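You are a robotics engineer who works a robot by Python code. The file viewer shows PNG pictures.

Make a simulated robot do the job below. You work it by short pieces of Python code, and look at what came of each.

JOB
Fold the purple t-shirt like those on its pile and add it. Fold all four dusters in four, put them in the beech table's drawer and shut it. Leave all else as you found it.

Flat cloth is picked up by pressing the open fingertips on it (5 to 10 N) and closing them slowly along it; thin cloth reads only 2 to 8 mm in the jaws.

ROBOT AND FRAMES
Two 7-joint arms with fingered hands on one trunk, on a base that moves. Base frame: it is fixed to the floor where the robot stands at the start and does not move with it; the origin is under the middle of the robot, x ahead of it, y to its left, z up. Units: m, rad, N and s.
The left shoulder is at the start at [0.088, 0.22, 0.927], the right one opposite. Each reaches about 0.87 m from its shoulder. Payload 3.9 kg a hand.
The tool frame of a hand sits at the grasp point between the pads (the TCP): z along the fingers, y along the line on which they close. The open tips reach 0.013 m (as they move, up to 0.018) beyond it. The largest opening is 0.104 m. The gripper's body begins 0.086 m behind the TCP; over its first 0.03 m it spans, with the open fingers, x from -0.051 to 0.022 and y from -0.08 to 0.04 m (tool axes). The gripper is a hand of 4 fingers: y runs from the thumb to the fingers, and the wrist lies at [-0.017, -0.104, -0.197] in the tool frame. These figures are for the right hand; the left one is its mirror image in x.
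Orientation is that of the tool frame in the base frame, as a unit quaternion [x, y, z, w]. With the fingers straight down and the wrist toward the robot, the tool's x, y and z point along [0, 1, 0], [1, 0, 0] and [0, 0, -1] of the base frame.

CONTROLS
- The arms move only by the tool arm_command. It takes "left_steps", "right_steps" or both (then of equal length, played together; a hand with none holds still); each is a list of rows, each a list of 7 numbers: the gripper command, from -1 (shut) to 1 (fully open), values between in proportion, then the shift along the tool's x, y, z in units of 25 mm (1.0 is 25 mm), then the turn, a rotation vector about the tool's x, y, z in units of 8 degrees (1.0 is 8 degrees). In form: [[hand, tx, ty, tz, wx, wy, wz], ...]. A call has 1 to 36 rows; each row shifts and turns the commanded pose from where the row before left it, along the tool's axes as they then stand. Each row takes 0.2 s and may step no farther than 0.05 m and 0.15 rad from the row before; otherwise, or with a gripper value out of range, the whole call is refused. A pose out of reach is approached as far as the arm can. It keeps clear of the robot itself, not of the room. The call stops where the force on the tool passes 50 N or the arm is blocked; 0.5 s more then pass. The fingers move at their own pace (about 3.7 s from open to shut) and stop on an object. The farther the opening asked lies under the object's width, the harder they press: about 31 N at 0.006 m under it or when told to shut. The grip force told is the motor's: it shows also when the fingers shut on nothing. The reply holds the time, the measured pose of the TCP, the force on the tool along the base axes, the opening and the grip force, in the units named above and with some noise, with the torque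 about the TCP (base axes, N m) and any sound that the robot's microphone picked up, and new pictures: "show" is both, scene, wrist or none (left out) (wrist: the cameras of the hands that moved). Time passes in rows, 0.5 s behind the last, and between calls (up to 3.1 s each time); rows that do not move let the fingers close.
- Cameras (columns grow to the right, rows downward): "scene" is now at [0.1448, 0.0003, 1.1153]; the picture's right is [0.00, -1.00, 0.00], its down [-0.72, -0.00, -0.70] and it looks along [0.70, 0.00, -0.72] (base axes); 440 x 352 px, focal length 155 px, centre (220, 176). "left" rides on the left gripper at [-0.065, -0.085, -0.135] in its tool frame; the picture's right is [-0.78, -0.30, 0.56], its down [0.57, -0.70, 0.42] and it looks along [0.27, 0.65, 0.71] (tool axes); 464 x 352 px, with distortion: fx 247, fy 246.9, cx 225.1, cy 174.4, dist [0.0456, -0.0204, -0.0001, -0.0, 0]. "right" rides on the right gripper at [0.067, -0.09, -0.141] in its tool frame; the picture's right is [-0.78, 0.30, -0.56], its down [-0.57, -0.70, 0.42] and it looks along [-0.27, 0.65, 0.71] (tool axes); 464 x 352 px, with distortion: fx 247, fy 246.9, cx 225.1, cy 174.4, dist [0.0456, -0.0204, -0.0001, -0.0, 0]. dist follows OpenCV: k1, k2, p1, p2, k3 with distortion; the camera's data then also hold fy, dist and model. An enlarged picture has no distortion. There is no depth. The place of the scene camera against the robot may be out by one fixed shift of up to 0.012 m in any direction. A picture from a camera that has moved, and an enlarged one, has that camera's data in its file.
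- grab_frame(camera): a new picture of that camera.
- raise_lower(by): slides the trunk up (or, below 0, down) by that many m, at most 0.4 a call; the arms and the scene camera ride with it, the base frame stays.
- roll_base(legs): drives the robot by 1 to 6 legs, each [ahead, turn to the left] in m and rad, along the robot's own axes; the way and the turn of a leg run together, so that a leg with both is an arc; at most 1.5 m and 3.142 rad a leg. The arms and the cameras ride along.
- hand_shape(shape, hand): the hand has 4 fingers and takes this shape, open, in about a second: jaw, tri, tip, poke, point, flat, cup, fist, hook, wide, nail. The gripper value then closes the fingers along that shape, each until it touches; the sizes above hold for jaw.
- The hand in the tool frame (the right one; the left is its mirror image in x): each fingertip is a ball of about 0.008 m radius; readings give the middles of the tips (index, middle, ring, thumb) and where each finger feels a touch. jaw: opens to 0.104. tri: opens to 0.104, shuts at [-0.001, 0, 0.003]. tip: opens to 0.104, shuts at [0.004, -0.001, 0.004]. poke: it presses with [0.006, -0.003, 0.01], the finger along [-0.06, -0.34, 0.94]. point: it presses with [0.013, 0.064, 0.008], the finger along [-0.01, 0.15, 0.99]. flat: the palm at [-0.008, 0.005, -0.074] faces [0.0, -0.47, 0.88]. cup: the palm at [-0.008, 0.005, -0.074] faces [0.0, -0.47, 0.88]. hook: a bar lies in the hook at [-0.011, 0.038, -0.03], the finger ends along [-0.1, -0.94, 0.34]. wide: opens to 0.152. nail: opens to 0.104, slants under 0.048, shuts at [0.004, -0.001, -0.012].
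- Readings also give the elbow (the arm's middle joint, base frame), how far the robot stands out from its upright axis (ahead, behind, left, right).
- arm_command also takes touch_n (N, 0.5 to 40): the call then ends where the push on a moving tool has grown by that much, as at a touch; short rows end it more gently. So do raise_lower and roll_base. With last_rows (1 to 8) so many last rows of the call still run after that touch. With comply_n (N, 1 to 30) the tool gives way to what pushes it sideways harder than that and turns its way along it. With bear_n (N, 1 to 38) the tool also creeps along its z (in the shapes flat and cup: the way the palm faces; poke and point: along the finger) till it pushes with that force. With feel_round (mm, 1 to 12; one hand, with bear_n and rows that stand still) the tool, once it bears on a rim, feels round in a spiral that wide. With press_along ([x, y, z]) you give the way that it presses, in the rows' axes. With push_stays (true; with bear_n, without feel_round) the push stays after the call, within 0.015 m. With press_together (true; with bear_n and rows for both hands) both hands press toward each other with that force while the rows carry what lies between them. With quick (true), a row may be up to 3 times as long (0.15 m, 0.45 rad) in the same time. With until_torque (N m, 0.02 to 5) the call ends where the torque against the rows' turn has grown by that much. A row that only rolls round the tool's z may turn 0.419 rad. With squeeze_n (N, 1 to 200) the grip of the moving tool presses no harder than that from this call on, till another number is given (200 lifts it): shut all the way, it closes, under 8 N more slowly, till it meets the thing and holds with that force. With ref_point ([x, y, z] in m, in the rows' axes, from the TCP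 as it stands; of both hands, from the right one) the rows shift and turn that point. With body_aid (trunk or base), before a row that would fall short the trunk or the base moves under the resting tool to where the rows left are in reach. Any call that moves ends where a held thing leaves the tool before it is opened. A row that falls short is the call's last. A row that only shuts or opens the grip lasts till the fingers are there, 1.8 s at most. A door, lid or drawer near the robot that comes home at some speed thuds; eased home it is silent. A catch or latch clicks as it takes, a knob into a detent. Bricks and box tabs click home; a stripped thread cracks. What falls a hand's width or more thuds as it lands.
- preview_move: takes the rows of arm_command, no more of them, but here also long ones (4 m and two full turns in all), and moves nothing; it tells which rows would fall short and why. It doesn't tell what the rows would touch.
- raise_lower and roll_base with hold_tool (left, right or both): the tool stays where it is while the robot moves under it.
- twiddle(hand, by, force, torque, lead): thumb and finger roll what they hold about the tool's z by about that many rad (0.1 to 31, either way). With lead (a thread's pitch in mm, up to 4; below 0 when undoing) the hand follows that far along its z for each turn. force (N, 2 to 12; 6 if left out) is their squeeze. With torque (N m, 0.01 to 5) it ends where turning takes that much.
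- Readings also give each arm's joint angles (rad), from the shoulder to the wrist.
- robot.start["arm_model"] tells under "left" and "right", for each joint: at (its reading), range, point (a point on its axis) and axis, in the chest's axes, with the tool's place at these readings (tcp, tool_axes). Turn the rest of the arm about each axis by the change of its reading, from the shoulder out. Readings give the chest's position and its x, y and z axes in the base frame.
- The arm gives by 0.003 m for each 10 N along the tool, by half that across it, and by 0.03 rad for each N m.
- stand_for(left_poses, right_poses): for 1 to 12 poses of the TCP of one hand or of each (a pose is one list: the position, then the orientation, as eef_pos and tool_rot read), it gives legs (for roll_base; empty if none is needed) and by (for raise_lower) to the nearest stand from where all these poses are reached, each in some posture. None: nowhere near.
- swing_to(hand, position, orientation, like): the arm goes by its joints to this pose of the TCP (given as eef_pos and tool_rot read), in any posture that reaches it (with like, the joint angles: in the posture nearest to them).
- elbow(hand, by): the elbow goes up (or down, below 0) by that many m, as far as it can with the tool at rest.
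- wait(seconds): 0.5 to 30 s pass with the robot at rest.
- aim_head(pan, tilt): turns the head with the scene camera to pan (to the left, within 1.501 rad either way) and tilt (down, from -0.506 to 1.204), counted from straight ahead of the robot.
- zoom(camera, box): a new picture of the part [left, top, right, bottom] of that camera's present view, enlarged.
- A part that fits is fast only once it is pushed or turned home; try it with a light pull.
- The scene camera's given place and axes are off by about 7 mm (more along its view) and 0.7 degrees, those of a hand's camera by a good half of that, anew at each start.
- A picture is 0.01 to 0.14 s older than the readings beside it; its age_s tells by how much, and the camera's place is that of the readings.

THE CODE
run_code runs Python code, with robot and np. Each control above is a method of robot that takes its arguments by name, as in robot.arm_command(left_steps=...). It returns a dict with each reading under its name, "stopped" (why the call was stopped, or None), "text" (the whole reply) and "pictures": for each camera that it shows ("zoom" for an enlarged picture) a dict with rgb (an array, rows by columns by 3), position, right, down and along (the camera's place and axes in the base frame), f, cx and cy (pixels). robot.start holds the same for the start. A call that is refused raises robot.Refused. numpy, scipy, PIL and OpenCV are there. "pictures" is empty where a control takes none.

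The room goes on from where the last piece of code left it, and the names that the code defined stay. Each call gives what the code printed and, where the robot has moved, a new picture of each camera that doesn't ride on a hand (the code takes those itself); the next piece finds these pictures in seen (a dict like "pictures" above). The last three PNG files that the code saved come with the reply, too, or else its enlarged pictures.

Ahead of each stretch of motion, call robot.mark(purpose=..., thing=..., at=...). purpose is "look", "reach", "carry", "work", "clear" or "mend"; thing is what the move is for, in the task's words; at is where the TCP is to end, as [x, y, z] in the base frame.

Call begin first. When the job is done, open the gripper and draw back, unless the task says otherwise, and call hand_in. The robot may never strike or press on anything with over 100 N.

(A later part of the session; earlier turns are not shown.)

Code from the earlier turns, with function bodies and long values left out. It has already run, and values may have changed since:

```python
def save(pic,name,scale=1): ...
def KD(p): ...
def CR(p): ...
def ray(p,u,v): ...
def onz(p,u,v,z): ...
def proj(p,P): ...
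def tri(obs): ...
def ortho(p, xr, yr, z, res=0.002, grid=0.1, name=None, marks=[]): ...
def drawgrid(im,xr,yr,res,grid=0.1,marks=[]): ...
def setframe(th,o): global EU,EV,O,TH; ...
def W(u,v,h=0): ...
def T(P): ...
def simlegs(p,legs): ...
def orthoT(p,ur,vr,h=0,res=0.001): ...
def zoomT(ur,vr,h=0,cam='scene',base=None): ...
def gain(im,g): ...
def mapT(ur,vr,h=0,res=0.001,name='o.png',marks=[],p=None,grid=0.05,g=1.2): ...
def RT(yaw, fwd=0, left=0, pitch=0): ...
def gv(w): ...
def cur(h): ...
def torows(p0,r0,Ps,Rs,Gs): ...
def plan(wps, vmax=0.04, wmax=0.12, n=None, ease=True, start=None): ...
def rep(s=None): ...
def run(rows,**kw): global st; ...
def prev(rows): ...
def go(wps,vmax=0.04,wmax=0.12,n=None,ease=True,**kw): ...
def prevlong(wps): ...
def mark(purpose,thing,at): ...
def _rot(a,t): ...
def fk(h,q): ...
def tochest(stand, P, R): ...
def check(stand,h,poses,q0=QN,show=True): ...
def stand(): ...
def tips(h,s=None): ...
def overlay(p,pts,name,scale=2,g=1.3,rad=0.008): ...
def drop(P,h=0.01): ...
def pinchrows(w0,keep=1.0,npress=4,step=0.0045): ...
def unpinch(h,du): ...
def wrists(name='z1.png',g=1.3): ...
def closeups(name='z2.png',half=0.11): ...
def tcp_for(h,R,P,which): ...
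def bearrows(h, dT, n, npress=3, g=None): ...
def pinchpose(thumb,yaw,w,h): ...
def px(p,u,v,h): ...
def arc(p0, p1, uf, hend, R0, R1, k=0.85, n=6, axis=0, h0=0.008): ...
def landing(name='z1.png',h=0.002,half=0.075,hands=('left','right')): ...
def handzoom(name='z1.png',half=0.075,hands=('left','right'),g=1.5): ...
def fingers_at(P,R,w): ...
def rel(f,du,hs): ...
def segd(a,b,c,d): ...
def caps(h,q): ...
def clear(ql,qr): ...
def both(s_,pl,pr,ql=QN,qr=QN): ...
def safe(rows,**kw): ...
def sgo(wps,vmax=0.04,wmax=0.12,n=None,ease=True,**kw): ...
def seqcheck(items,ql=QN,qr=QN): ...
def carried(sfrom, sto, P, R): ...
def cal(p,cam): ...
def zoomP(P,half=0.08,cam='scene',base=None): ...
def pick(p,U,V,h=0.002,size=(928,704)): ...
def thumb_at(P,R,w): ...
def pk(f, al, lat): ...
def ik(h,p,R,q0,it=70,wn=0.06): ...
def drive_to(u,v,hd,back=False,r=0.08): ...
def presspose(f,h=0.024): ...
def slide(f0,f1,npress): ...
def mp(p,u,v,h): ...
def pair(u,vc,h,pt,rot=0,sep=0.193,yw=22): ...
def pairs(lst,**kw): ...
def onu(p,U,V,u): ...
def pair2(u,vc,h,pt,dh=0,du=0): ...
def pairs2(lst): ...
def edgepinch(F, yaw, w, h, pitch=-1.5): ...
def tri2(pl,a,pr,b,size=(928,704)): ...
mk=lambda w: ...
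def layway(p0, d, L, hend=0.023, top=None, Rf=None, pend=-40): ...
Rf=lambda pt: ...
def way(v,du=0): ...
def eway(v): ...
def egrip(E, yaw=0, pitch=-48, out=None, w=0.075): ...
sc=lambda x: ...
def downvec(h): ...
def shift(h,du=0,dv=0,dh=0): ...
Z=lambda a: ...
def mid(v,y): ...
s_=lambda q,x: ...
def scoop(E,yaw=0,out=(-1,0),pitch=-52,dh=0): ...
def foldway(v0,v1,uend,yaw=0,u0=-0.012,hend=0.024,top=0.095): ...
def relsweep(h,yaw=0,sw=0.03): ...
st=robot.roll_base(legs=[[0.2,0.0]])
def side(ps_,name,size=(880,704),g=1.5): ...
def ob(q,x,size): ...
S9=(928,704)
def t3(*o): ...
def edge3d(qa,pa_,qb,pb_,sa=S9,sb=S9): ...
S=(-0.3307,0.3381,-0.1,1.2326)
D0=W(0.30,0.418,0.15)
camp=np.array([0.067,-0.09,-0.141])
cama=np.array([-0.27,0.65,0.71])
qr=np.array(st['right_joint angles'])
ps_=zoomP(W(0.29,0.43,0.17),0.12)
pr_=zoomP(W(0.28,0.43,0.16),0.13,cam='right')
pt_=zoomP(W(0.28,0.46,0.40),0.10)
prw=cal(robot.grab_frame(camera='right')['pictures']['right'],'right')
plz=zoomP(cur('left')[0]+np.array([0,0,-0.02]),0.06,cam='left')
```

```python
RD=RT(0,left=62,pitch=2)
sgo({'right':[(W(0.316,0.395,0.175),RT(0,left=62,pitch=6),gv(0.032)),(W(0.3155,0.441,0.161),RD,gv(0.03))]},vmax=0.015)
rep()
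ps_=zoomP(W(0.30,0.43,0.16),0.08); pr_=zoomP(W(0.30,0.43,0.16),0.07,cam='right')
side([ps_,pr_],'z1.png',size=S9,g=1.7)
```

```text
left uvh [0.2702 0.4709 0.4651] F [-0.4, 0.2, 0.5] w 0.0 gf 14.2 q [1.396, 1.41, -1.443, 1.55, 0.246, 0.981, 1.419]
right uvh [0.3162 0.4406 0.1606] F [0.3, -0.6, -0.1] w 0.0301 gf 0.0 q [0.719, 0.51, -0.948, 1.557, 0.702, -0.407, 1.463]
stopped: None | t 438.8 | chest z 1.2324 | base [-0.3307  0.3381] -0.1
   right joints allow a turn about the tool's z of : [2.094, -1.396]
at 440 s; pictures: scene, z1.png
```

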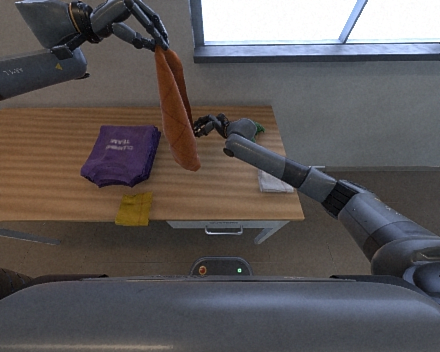

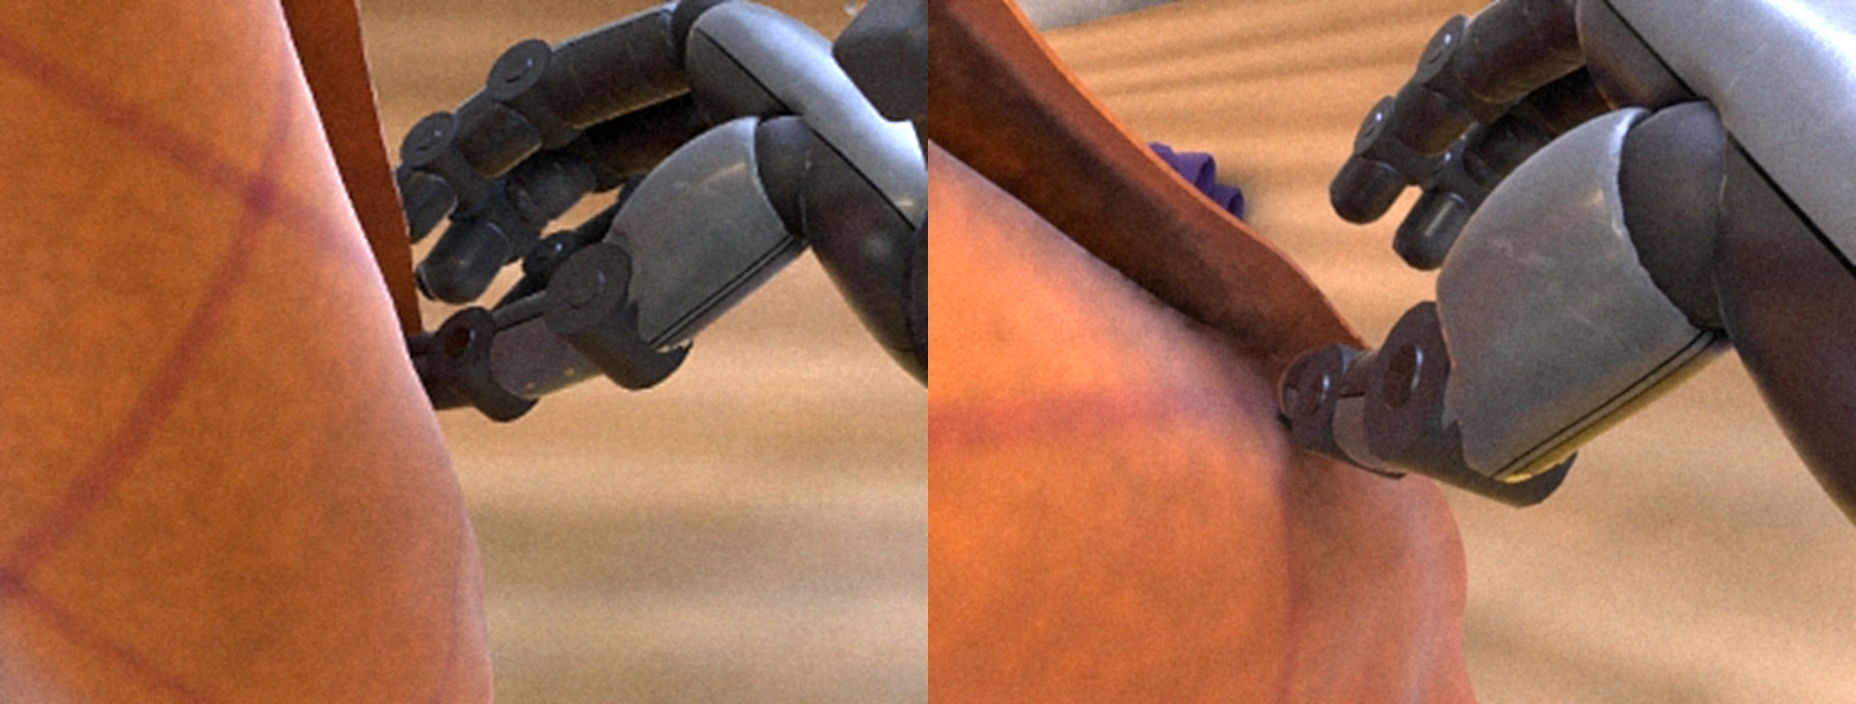

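```python
sgo({'right':[(shift('right',0.010,0.003,0),None,None),(shift('right',0.017,0.008,0),None,None)]},n=4)
rep()
ps_=zoomP(W(0.31,0.44,0.16),0.08); pr_=zoomP(W(0.31,0.44,0.16),0.07,cam='right')
side([ps_,pr_],'z1.png',size=S9,g=1.7)
```

```text
left uvh [0.2702 0.4708 0.4651] F [-0.4, 0.0, 0.6] w 0.0 gf 13.8 q [1.396, 1.41, -1.443, 1.55, 0.246, 0.981, 1.419]
right uvh [0.3325 0.4484 0.1608] F [0.2, -0.3, -0.1] w 0.0304 gf 0.0 q [0.775, 0.478, -0.967, 1.473, 0.757, -0.384, 1.433]
stopped: None | t 441.5 | chest z 1.2324 | base [-0.3307  0.3381] -0.1
   right joints allow a turn about the tool's z of : [1.92, -1.222]
at 442 s; pictures: scene, z1.png
```

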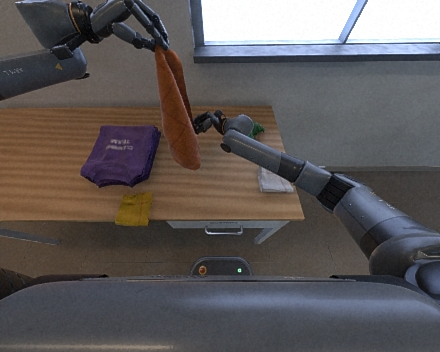

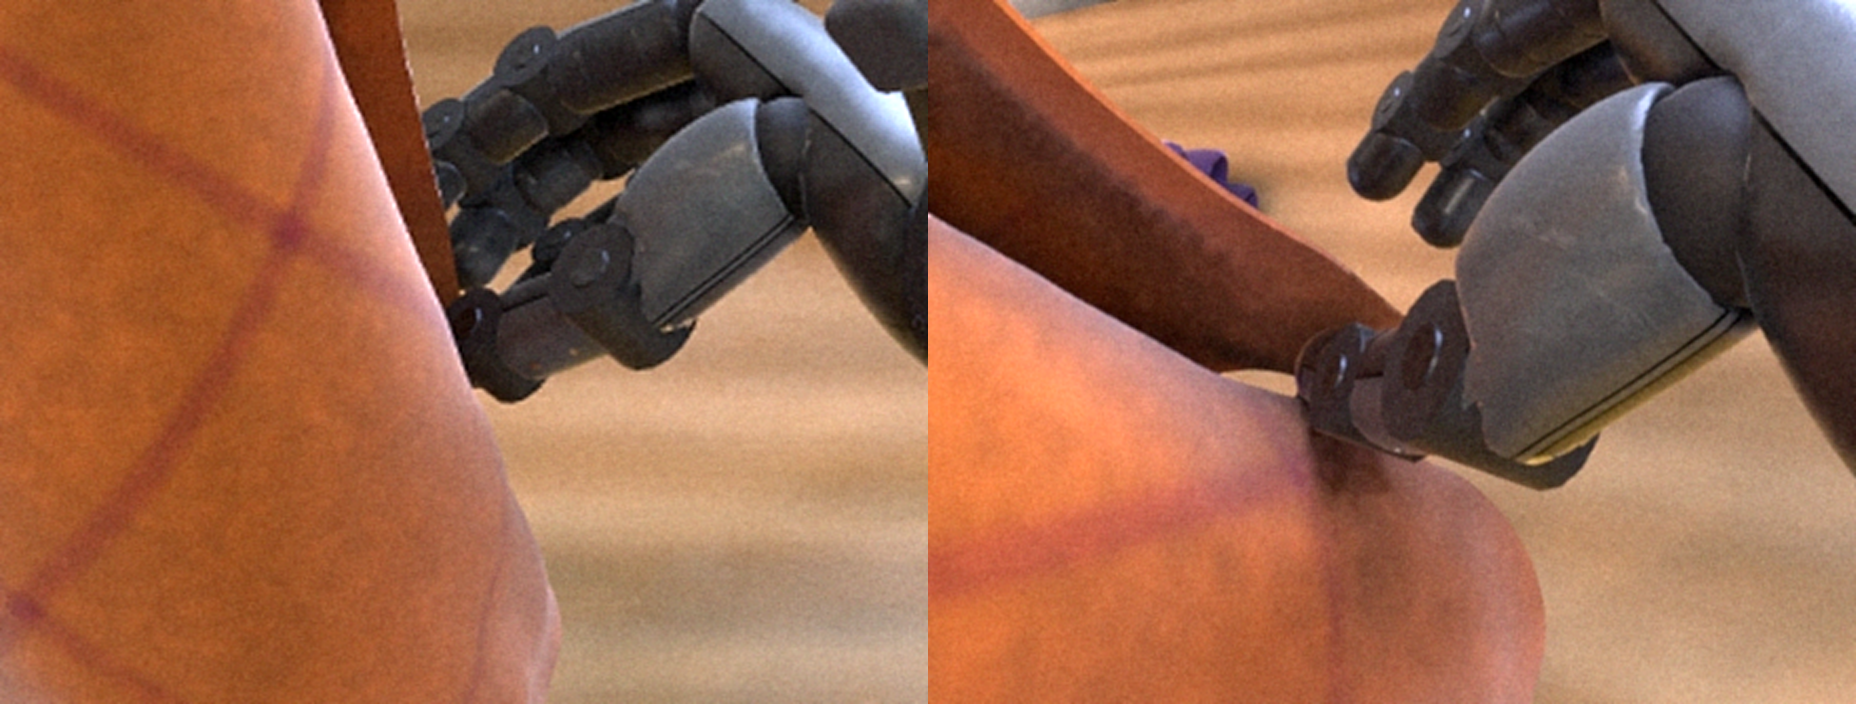

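```python
e=edge3d(ps_,[(415,110),(440,210),(452,270)],pr_,[(70,0),(180,105),(330,212),(420,272),(475,318)])
uf=e[-1][0]
for x in [(292,372),(330,369),(368,375),(470,315)]:
    print(x,[onu(pr_,*ob(pr_,x,S9)[1:],u) for u in (uf,uf+0.005)])
print([T(x) for x in tips('right')])
```

```text
(415, 110) [0.3062 0.4422 0.2327] 0.0001 [211. 127.]
(440, 210) [0.3137 0.4424 0.2012] 0.0001 [349. 224.]
(452, 270) [0.3193 0.4434 0.1803] 0.0001 [414. 268.]
(292, 372) [array([0.3193, 0.5081, 0.1322]), array([0.3243, 0.5189, 0.1214])]
(330, 369) [array([0.3193, 0.4929, 0.1361]), array([0.3243, 0.5026, 0.1256])]
(368, 375) [array([0.3193, 0.4819, 0.135 ]), array([0.3243, 0.4909, 0.1244])]
(470, 315) [array([0.3193, 0.439 , 0.1649]), array([0.3243, 0.4449, 0.1564])]
[array([0.3555, 0.4567, 0.1664]), array([0.3554, 0.4476, 0.149 ]), array([0.3556, 0.435 , 0.1331]), array([0.3088, 0.4502, 0.1598])]
at 442 s; pictures: none, as the robot has not moved
```

```python
P0=cur('right')[0]
rows=plan({'right':[(shift('right',0.0,0.009,-0.001),None,gv(0.022)),(shift('right',-0.008,0.010,-0.001),None,-1)]},n=7,ease=False); rows['right']+=[[-1,0,0,0,0,0,0]]*2
run(rows,squeeze_n=14)
rep()
ps_=zoomP(W(0.31,0.44,0.16),0.08); pr_=zoomP(W(0.31,0.44,0.16),0.07,cam='right')
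side([ps_,pr_],'z1.png',size=S9,g=1.7)
```

```text
left uvh [0.2702 0.4707 0.4651] F [-0.5, 0.1, 0.8] w 0.0 gf 13.4 q [1.396, 1.41, -1.443, 1.55, 0.246, 0.981, 1.419]
right uvh [0.3251 0.4587 0.1596] F [0.2, -0.4, 0.0] w 0.0074 gf 14.4 q [0.75, 0.447, -0.951, 1.482, 0.698, -0.405, 1.454]
stopped: None | t 445.5 | chest z 1.2324 | base [-0.3307  0.3381] -0.1
   right_mean force : [0.16, -0.47, -0.04]
   left_mean force : [-0.48, 0.1, 0.65]
   right joints allow a turn about the tool's z of : [1.92, -1.222]
at 446 s; pictures: scene, z1.png
```

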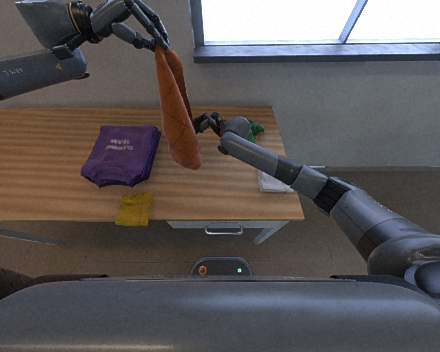

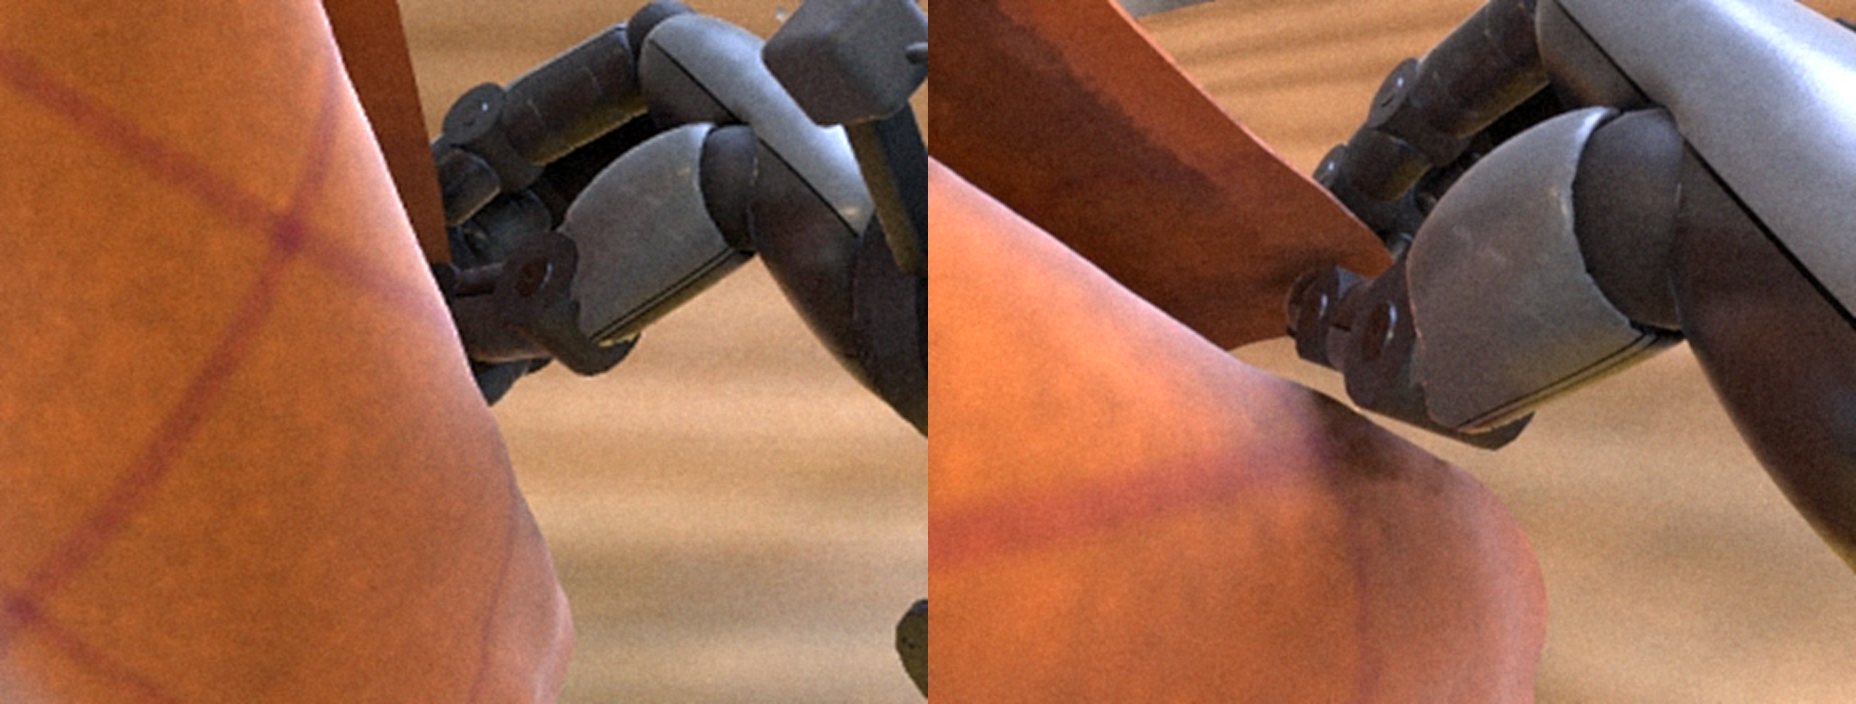

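```python
ql=np.array(st['left_joint angles']); qr=np.array(st['right_joint angles'])
for ub in (-0.47,-0.49):
    S=(ub,0.338,0,1.2324); print(ub)
    seqcheck([('spread',(-0.33,0.338,0,1.2324),(W(0.22,0.53,0.36),RT(-70,pitch=-40)),(W(0.22,0.225,0.36),RT(0,left=20,pitch=-10))),
     ('off',S,(W(-0.05,0.53,0.345),RT(-70,pitch=-35)),(W(-0.05,0.225,0.345),RT(10,left=25,pitch=-5))),
     ('low',S,(W(-0.04,0.53,0.26),RT(-65,pitch=-30)),(W(-0.04,0.225,0.26),RT(10,left=20,pitch=-5))),
     ('mid',S,(W(0.12,0.53,0.13),RT(-55,pitch=-20)),(W(0.12,0.225,0.13),RT(5,left=5,pitch=0))),
     ('end',S,(W(0.285,0.53,0.025),RT(-45,pitch=-15)),(W(0.285,0.225,0.025),RT(0,left=0,pitch=0))),
     ('scoop',S,(W(-0.012,0.52,0.0),RT(-8,pitch=-52)),(W(-0.012,0.235,0.0),RT(8,pitch=-52))),
     ('far',S,(W(0.28,0.52,0.025),RT(0,pitch=0)),(W(0.28,0.235,0.025),RT(0,pitch=0))),
     ('sweep',S,(W(0.33,0.52,0.035),RT(0,pitch=-12)),(W(0.33,0.235,0.035),RT(0,pitch=-12)))],ql,qr)
```

```text
-0.47
spread   err 0.000 mg 0.76 0.14 arm 0.267 tor 0.205 [ 0.62  1.54 -0.75  1.76 -0.17  0.83  1.57] [ 0.8   1.23 -0.57  2.37  0.9  -1.28  1.4 ]
off      err 0.147 mg 0.16 0.01 arm 0.372 tor 0.211 [ 0.32  2.3  -0.75  2.35  0.57  0.84  0.92] [-0.01  1.37  0.18  2.5   1.11 -1.1   1.26]
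low      err 0.127 mg 0.16 0.01 arm 0.331 tor 0.191 [ 0.08  2.12 -0.63  2.35  0.53  0.58  0.8 ] [ 0.04  1.33 -0.27  2.5   0.69 -1.06  1.27]
mid      err 0.000 mg 0.98 0.55 arm 0.239 tor 0.190 [ 0.54  1.19 -0.84  1.53 -0.88  0.58  1.92] [ 0.51  0.71 -0.71  1.96  0.44 -1.3   0.92]
end      err 0.032 mg 0.28 0.60 arm 0.187 tor 0.149 [ 0.95  0.44 -0.8   0.31 -0.97  0.77  1.59] [ 0.86  0.2  -0.63  0.82  0.29 -0.91  0.66]
scoop    err 0.000 mg 0.30 0.62 arm 0.148 tor -0.022 [-0.61 -0.1  -0.2   1.74 -0.51  0.39  0.33] [-0.26  0.57 -0.71  1.65 -1.97 -0.67  2.38]
far      err 0.000 mg 0.69 0.58 arm 0.101 tor 0.143 [ 0.76  0.29 -0.5   0.93  0.31 -0.93  0.51] [ 0.84  0.18 -0.61  0.84  0.25 -0.93  0.66]
sweep    err 0.000 mg 0.66 0.51 arm 0.101 tor 0.146 [ 0.84  0.26 -0.55  0.73  0.19 -0.62  0.63] [ 0.92  0.11 -0.58  0.59  0.05 -0.62  0.78]
-0.49
spread   err 0.000 mg 0.76 0.14 arm 0.267 tor 0.205 [ 0.62  1.54 -0.75  1.76 -0.17  0.83  1.57] [ 0.8   1.23 -0.57  2.37  0.9  -1.28  1.4 ]
off      err 0.108 mg 0.24 0.01 arm 0.343 tor 0.205 [ 0.26  2.19 -0.65  2.27  0.49  0.8   1.  ] [ 0.15  1.47  0.03  2.5   1.12 -1.02  1.31]
low      err 0.083 mg 0.27 0.01 arm 0.314 tor 0.187 [ 0.06  1.96 -0.55  2.24  0.28  0.55  1.03] [ 0.19  1.3  -0.38  2.5   0.7  -1.07  1.26]
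mid      err 0.000 mg 1.07 0.63 arm 0.239 tor 0.193 [ 0.56  1.12 -0.8   1.44 -0.95  0.64  1.94] [ 0.55  0.68 -0.71  1.88  0.46 -1.28  0.89]
end      err 0.109 mg 0.28 0.54 arm 0.122 tor 0.156 [ 1.04  0.4  -1.4   0.31 -0.3   0.78  1.49] [ 0.98  0.14 -0.63  0.58  0.34 -0.81  0.61]
scoop    err 0.000 mg 0.33 0.15 arm 0.148 tor -0.050 [-0.55 -0.07 -0.22  1.73 -0.41  0.34  0.26] [-0.59 -0.25 -0.32  1.69 -0.43  0.34  0.08]
far      err 0.000 mg 0.65 0.47 arm 0.101 tor 0.147 [ 0.87  0.24 -0.49  0.74  0.34 -0.86  0.46] [ 0.95  0.07 -0.44  0.59  0.18 -0.84  0.56]
sweep    err 0.015 mg 0.40 0.28 arm 0.092 tor 0.161 [ 0.99  0.19 -0.57  0.43  0.28 -0.5   0.57] [ 1.13  0.1  -1.18  0.31  0.57 -0.44  0.93]
at 446 s; pictures: none, as the robot has not moved
```

```python
wl=[(W(0.255,0.50,0.43),RT(-78,pitch=-47),-1),(W(0.235,0.52,0.385),RT(-74,pitch=-43),-1),(W(0.22,0.53,0.345),RT(-70,pitch=-40),-1)]
wr=[(W(0.29,0.35,0.19),RT(0,left=50,pitch=-2),-1),(W(0.25,0.26,0.26),RT(0,left=33,pitch=-6),-1),(W(0.22,0.228,0.345),RT(3,left=18,pitch=-10),-1)]
for a,b in zip(wl,wr): print(np.linalg.norm(a[0]-b[0]))
mark('work','orange duster',wr[-1][0])
sgo({'left':wl,'right':wr},vmax=0.022)
rep()
ps_=zoomP(W(0.22,0.38,0.2),0.25); side([ps_],'z1.png',size=(1100,880),g=1.4)
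```

```text
0.285175384631984
0.2888771365130858
0.302
left uvh [0.2213 0.5309 0.3447] F [-0.5, -0.4, 0.6] w 0.0 gf 14.0 q [1.185, 1.684, -1.482, 1.855, 0.19, 0.799, 1.244]
right uvh [0.2178 0.2278 0.3446] F [0.2, 0.3, -0.4] w 0.0074 gf 13.6 q [0.841, 1.316, -0.684, 2.403, 0.869, -1.176, 1.426]
stopped: None | t 450.2 | chest z 1.2323 | base [-0.3307  0.3381] -0.1
   left joints allow a turn about the tool's z of : [4.887, -4.014]
   right joints allow a turn about the tool's z of : [1.745, -4.189]
at 451 s; pictures: scene, z1.png
```

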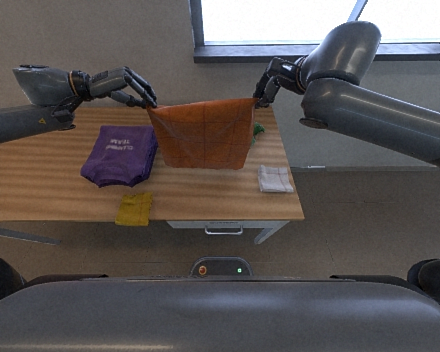

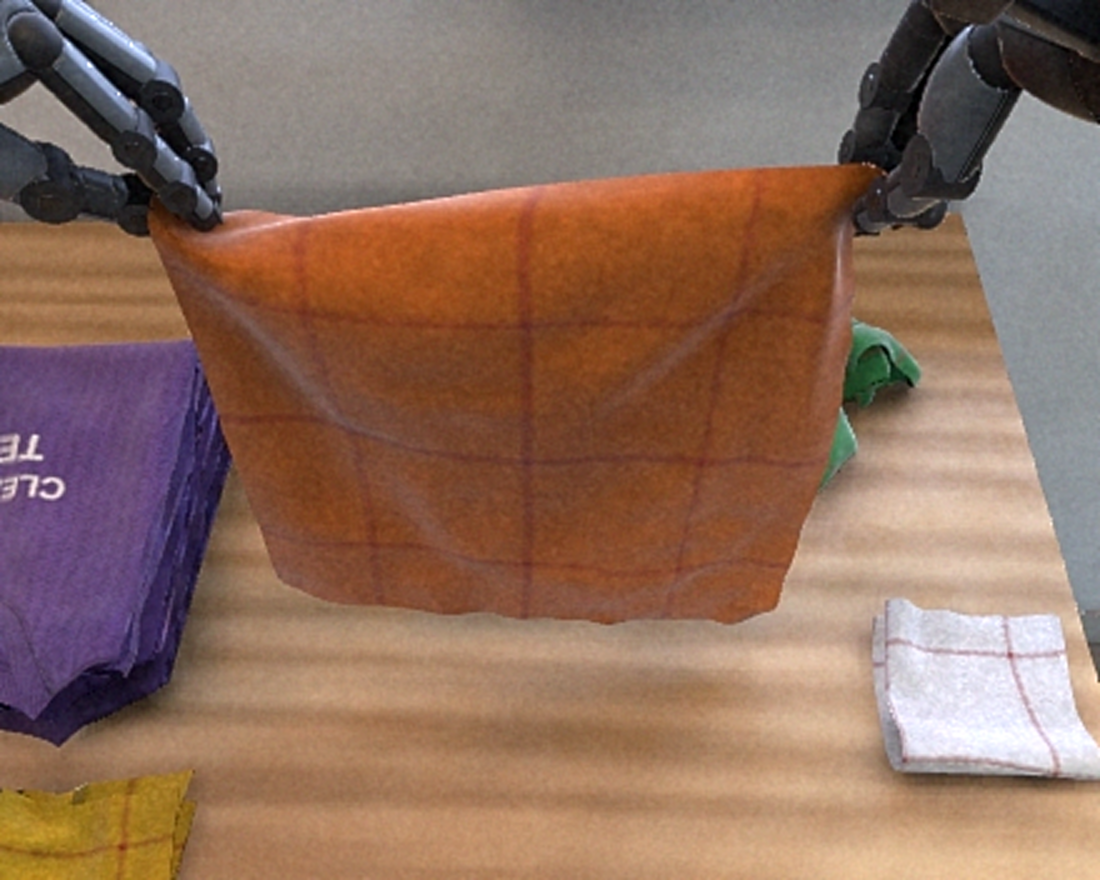

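```python
mark('carry','orange duster',W(-0.06,0.53,0.345))
st=robot.roll_base(legs=[[-0.28,0.0]])
rep()
ps_=zoomP(W(-0.06,0.38,0.18),0.25); side([ps_],'z1.png',size=(1100,880),g=1.4)
wrists('z2.png')
```

```text
left uvh [-0.0566  0.5315  0.3436] F [-0.5, -0.7, 0.7] w 0.0 gf 13.8 q [1.185, 1.686, -1.482, 1.857, 0.192, 0.799, 1.244]
right uvh [-0.0593  0.2286  0.3429] F [-0.1, 0.4, -0.2] w 0.0074 gf 13.7 q [0.841, 1.316, -0.684, 2.402, 0.869, -1.176, 1.424]
stopped: None | t 453.6 | chest z 1.2322 | base [-0.6073  0.3364] -0.4
at 456 s; pictures: scene, z1.png, z2.png
```

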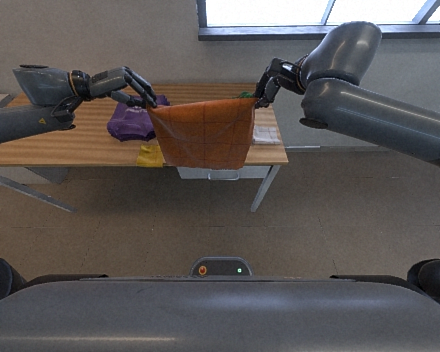

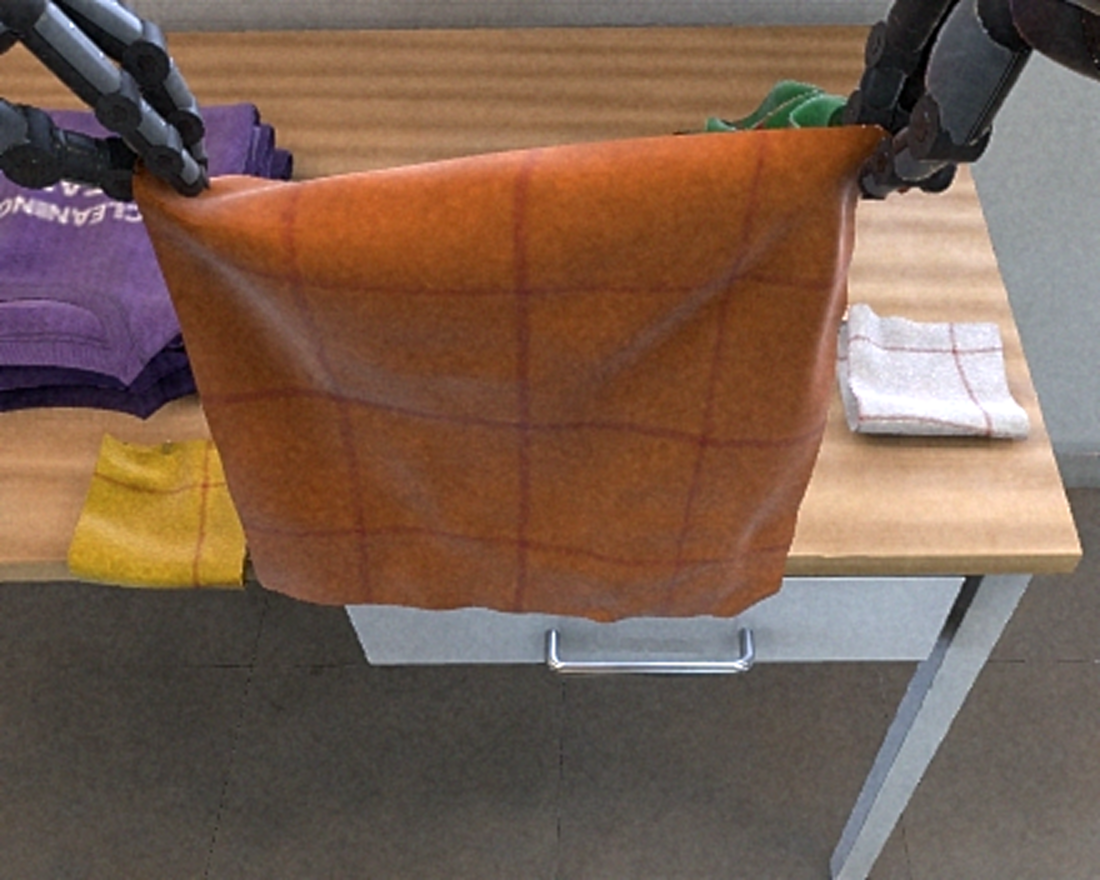

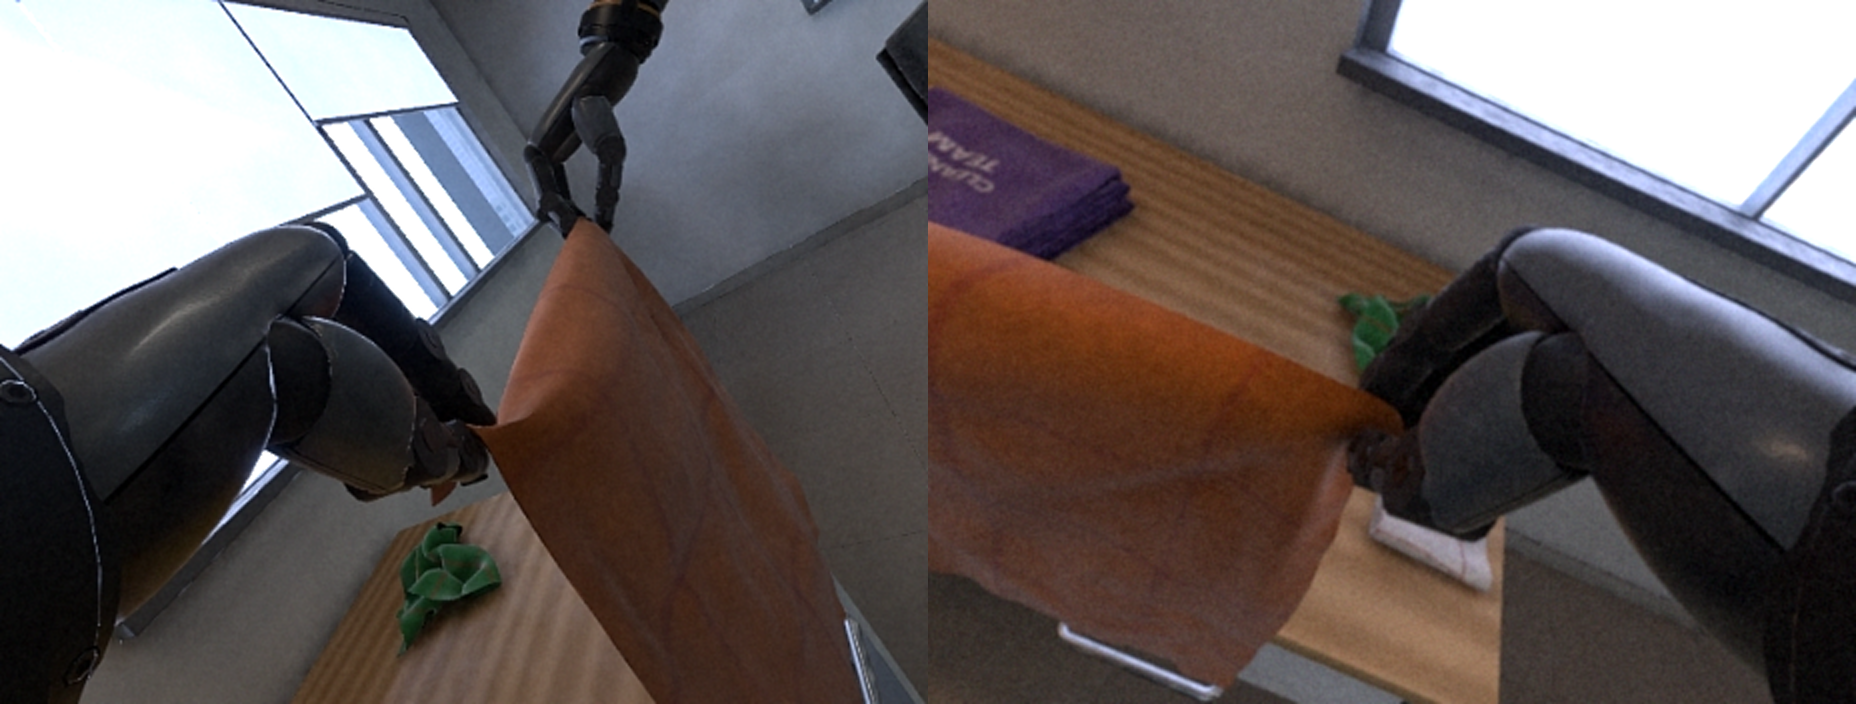

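```python
vl,vr=0.531,0.226
wl=[(W(-0.052,vl,0.275),RT(-66,pitch=-34),-1),(W(0.02,vl,0.235),RT(-60,pitch=-27),-1),(W(0.10,vl,0.16),RT(-50,pitch=-20),-1)]
wr=[(W(-0.054,vr,0.275),RT(3,left=14,pitch=-8),-1),(W(0.02,vr,0.235),RT(2,left=8,pitch=-5),-1),(W(0.10,vr,0.16),RT(0,left=2,pitch=-3),-1)]
mark('work','orange duster',W(0.285,vl,0.025))
ok=sgo({'left':wl,'right':wr},vmax=0.025)
rep()
if ok:
    st=robot.roll_base(legs=[[0.15,0.0]],hold_tool='both')
    rep()
ps_=zoomP(W(0.04,0.38,0.04),0.25); side([ps_],'z1.png',size=(1100,880),g=1.4)
```

```text
left uvh [0.0987 0.5303 0.1608] F [-0.6, -1.6, 0.3] w 0.0 gf 13.9 q [1.258, 1.11, -1.724, 1.25, 0.005, 0.459, 1.487]
right uvh [0.0979 0.2259 0.1615] F [0.0, 1.3, -0.4] w 0.0074 gf 14.1 q [1.016, 0.782, -1.091, 1.571, 0.656, -1.1, 1.117]
stopped: None | t 459.8 | chest z 1.2324 | base [-0.6073  0.3364] -0.4
   left joints allow a turn about the tool's z of : [0.873, -3.316]
   right joints allow a turn about the tool's z of : [1.571, -1.571]
left uvh [0.0991 0.5311 0.1614] F [-0.2, -1.4, 0.3] w 0.0 gf 14.1 q [1.007, 1.545, -1.548, 1.941, -0.052, 0.188, 1.375]
right uvh [0.0991 0.227  0.1622] F [0.0, 1.6, -0.3] w 0.0074 gf 13.8 q [0.796, 1.047, -1.08, 2.183, 0.489, -1.292, 1.379]
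stopped: None | t 463.8 | chest z 1.2321 | base [-0.4489  0.3349] 0.3
at 464 s; pictures: scene, z1.png
```

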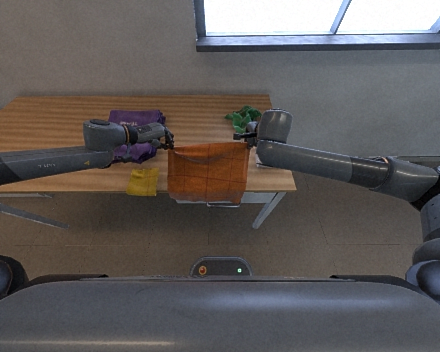

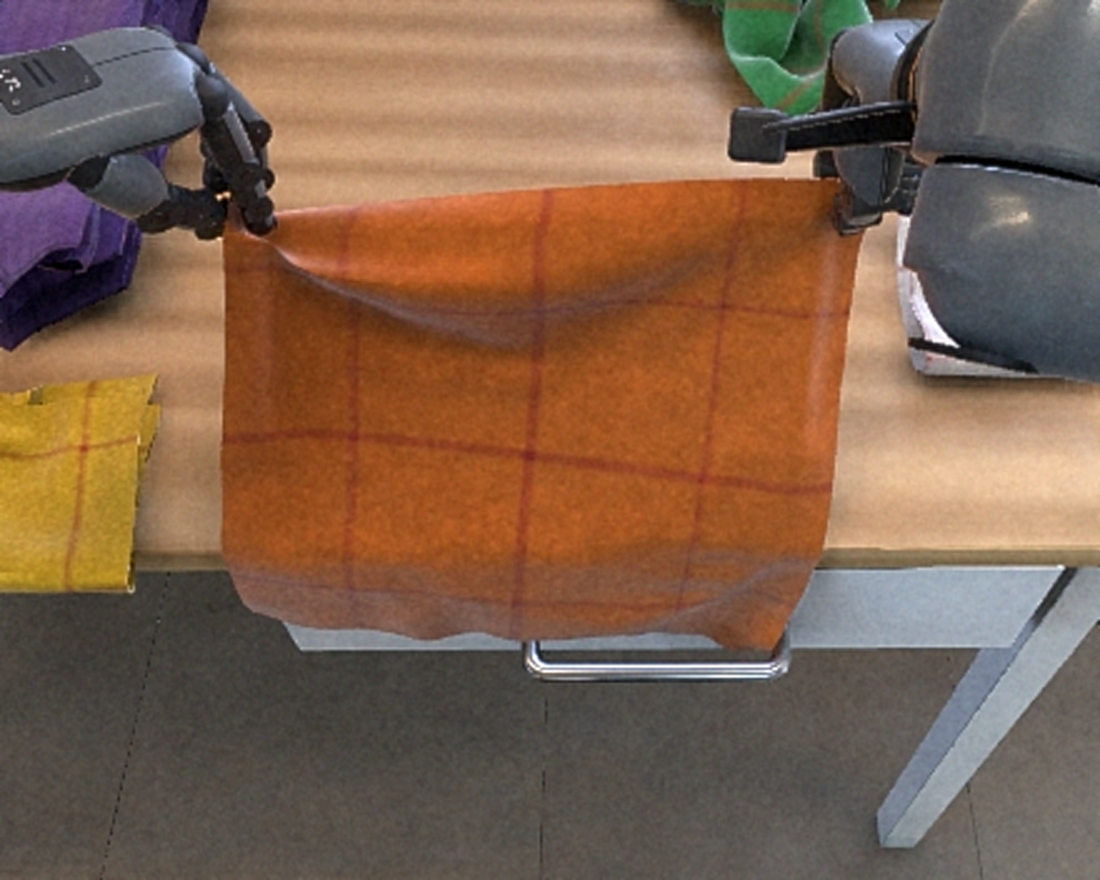

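```python
vl,vr=0.530,0.229
wl=[(W(0.17,vl,0.085),RT(-46,pitch=-18),-1),(W(0.225,vl,0.04),RT(-42,pitch=-15),-1),(W(0.255,vl,0.026),RT(-40,pitch=-15),-1)]
wr=[(W(0.18,vr,0.085),RT(2,left=0,pitch=0),-1),(W(0.245,vr,0.038),RT(3,left=-3,pitch=3),-1),(W(0.277,vr,0.023),RT(4,left=-4,pitch=5),-1)]
ok=sgo({'left':wl,'right':wr},vmax=0.02)
rep()
p=mapT((-0.1,0.38),(0.1,0.66),name='o.png',res=0.0006)
wrists()
```

```text
left uvh [0.2557 0.5294 0.0261] F [-0.5, -0.4, 0.4] w 0.0 gf 14.0 q [1.061, 0.88, -1.695, 1.061, 0.115, 0.25, 1.375]
right uvh [0.277  0.2291 0.0225] F [-0.4, 0.8, -0.1] w 0.007 gf 13.9 q [1.051, 0.45, -1.248, 0.976, 0.754, -0.895, 0.871]
stopped: None | t 467.2 | chest z 1.2328 | base [-0.449  0.335] 0.3
   left joints allow a turn about the tool's z of : [0.524, -2.618]
   right joints allow a turn about the tool's z of : [0.698, -0.698]
at 468 s; pictures: scene, o.png, z1.png
```

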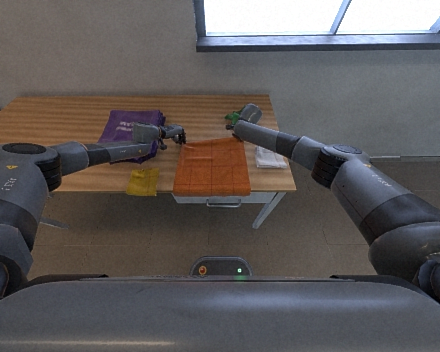

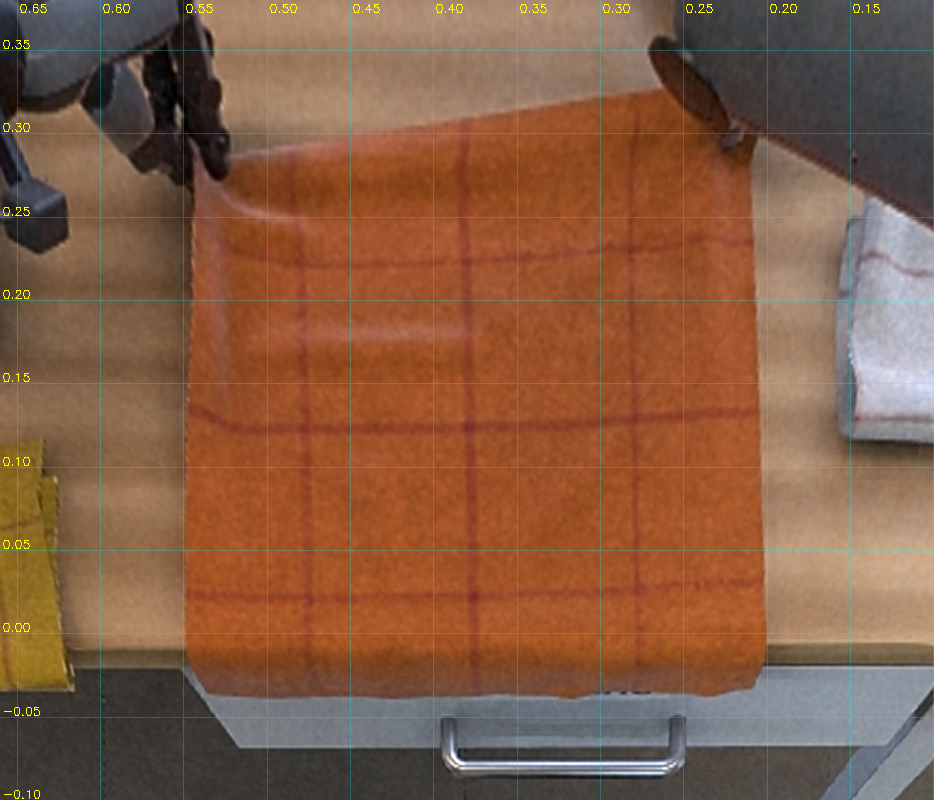

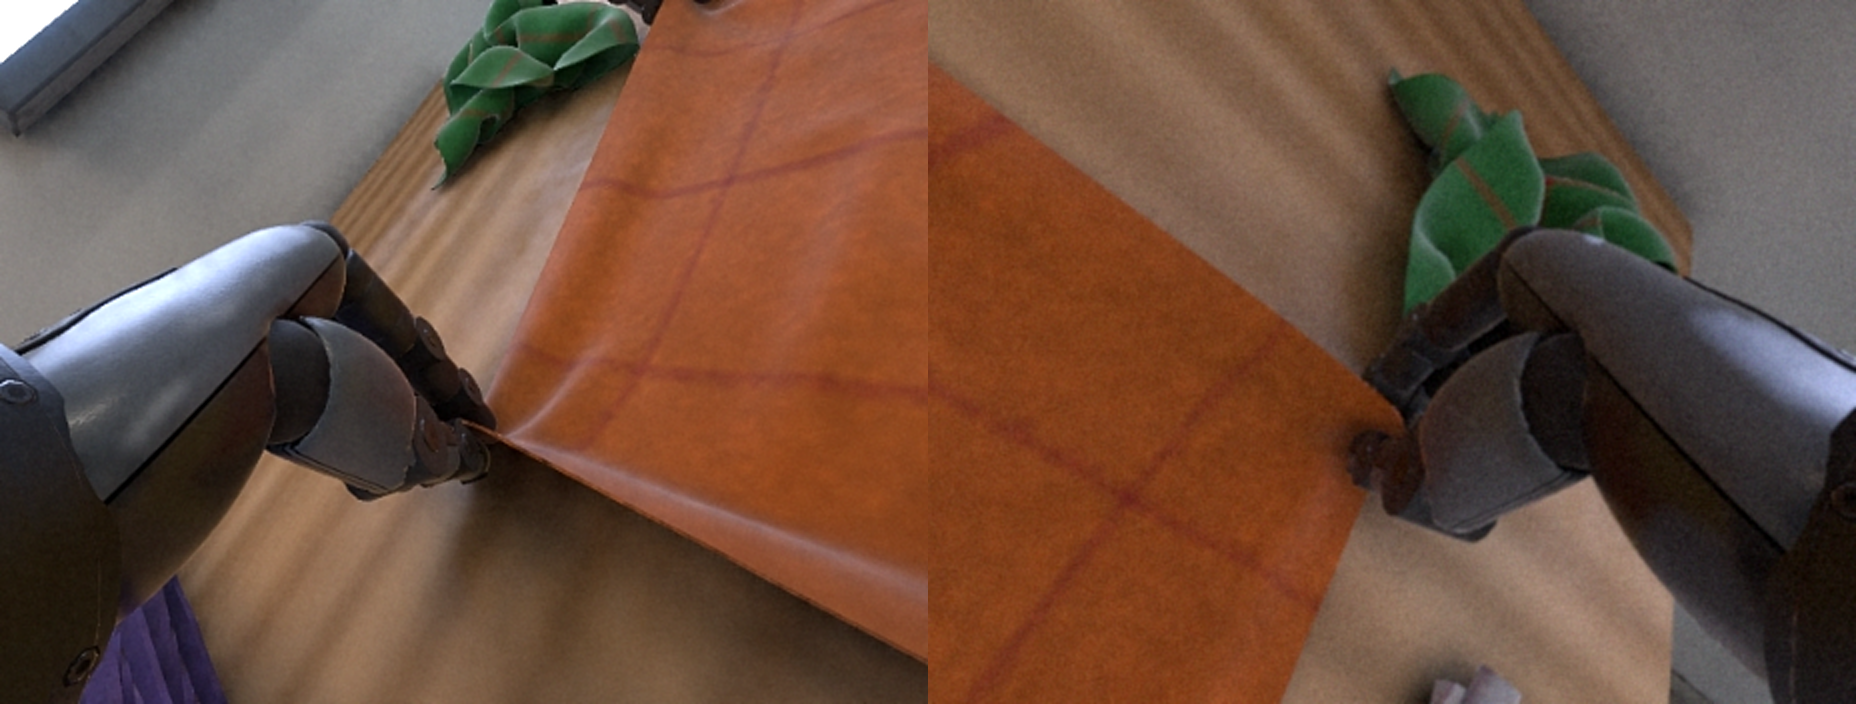

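```python
sgo({'left':[(shift('left',0.021,0,-0.003),None,-1)],'right':[(shift('right',0.013,0,-0.001),RT(4,left=-2,pitch=9),-1)]},n=3)
print([T(x) for x in tips('left')],[T(x) for x in tips('right')])
p=mapT((-0.08,0.1),(0.1,0.66),name='z2.png',res=0.0006)
mark('clear','orange duster',W(0.25,0.55,0.1))
fl=T(tips('left')[:2].mean(0)); Rl=cur('left')[1]
th=T(tips('right')[3])
wl=[(fingers_at(W(fl[0],fl[1],fl[2]+0.002),RT(-40,pitch=-10),0.022),RT(-40,pitch=-10),gv(0.022)),(fingers_at(W(fl[0]-0.004,fl[1]+0.012,fl[2]+0.005),RT(-40,pitch=-5),0.04),RT(-40,pitch=-5),gv(0.04)),(fingers_at(W(fl[0]-0.006,fl[1]+0.02,fl[2]+0.035),RT(-38,pitch=-8),0.048),RT(-38,pitch=-8),gv(0.048)),(W(0.21,0.55,0.1),RT(-25,pitch=-15),gv(0.055))]
Ra=RT(4,pitch=9); Rb=RT(4,pitch=0)
wr=[(thumb_at(W(th[0]-0.002,th[1],th[2]+0.003),Ra,0.018),Ra,gv(0.018)),(thumb_at(W(th[0]+0.002,th[1],th[2]+0.012),Rb,0.028),Rb,gv(0.028)),(thumb_at(W(th[0]+0.004,th[1],th[2]+0.045),RT(4,pitch=-6),0.035),RT(4,pitch=-6),gv(0.035)),(W(0.23,0.23,0.11),RT(4,pitch=-15),gv(0.05))]
sgo({'left':wl,'right':wr},vmax=0.02)
rep()
p=mapT((-0.1,0.38),(0.1,0.66),name='o.png',res=0.0006)
wrists()
```

```text
[array([0.2738, 0.5227, 0.0189]), array([0.2878, 0.5353, 0.0186]), array([0.2968, 0.5517, 0.0221]), array([0.2732, 0.5373, 0.0172])] [array([0.2983, 0.2372, 0.0161]), array([0.3001, 0.2184, 0.0176]), array([0.2981, 0.1996, 0.0208]), array([0.2849, 0.2296, 0.0226])]
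left uvh [0.2098 0.5505 0.1001] F [-0.2, 0.2, 0.0] w 0.0538 gf 0.0 q [1.173, 1.223, -1.744, 1.607, -0.002, -0.143, 1.676]
right uvh [0.23   0.2291 0.1102] F [0.1, 0.2, 0.3] w 0.049 gf 0.0 q [0.843, 0.812, -1.162, 1.653, 0.236, -0.929, 1.306]
stopped: None | t 472.3 | chest z 1.2313 | base [-0.449  0.335] 0.3
   left joints allow a turn about the tool's z of : [1.92, -3.142]
   right joints allow a turn about the tool's z of : [2.269, -0.873]
at 472 s; pictures: scene, z2.png, o.png, z1.png
```

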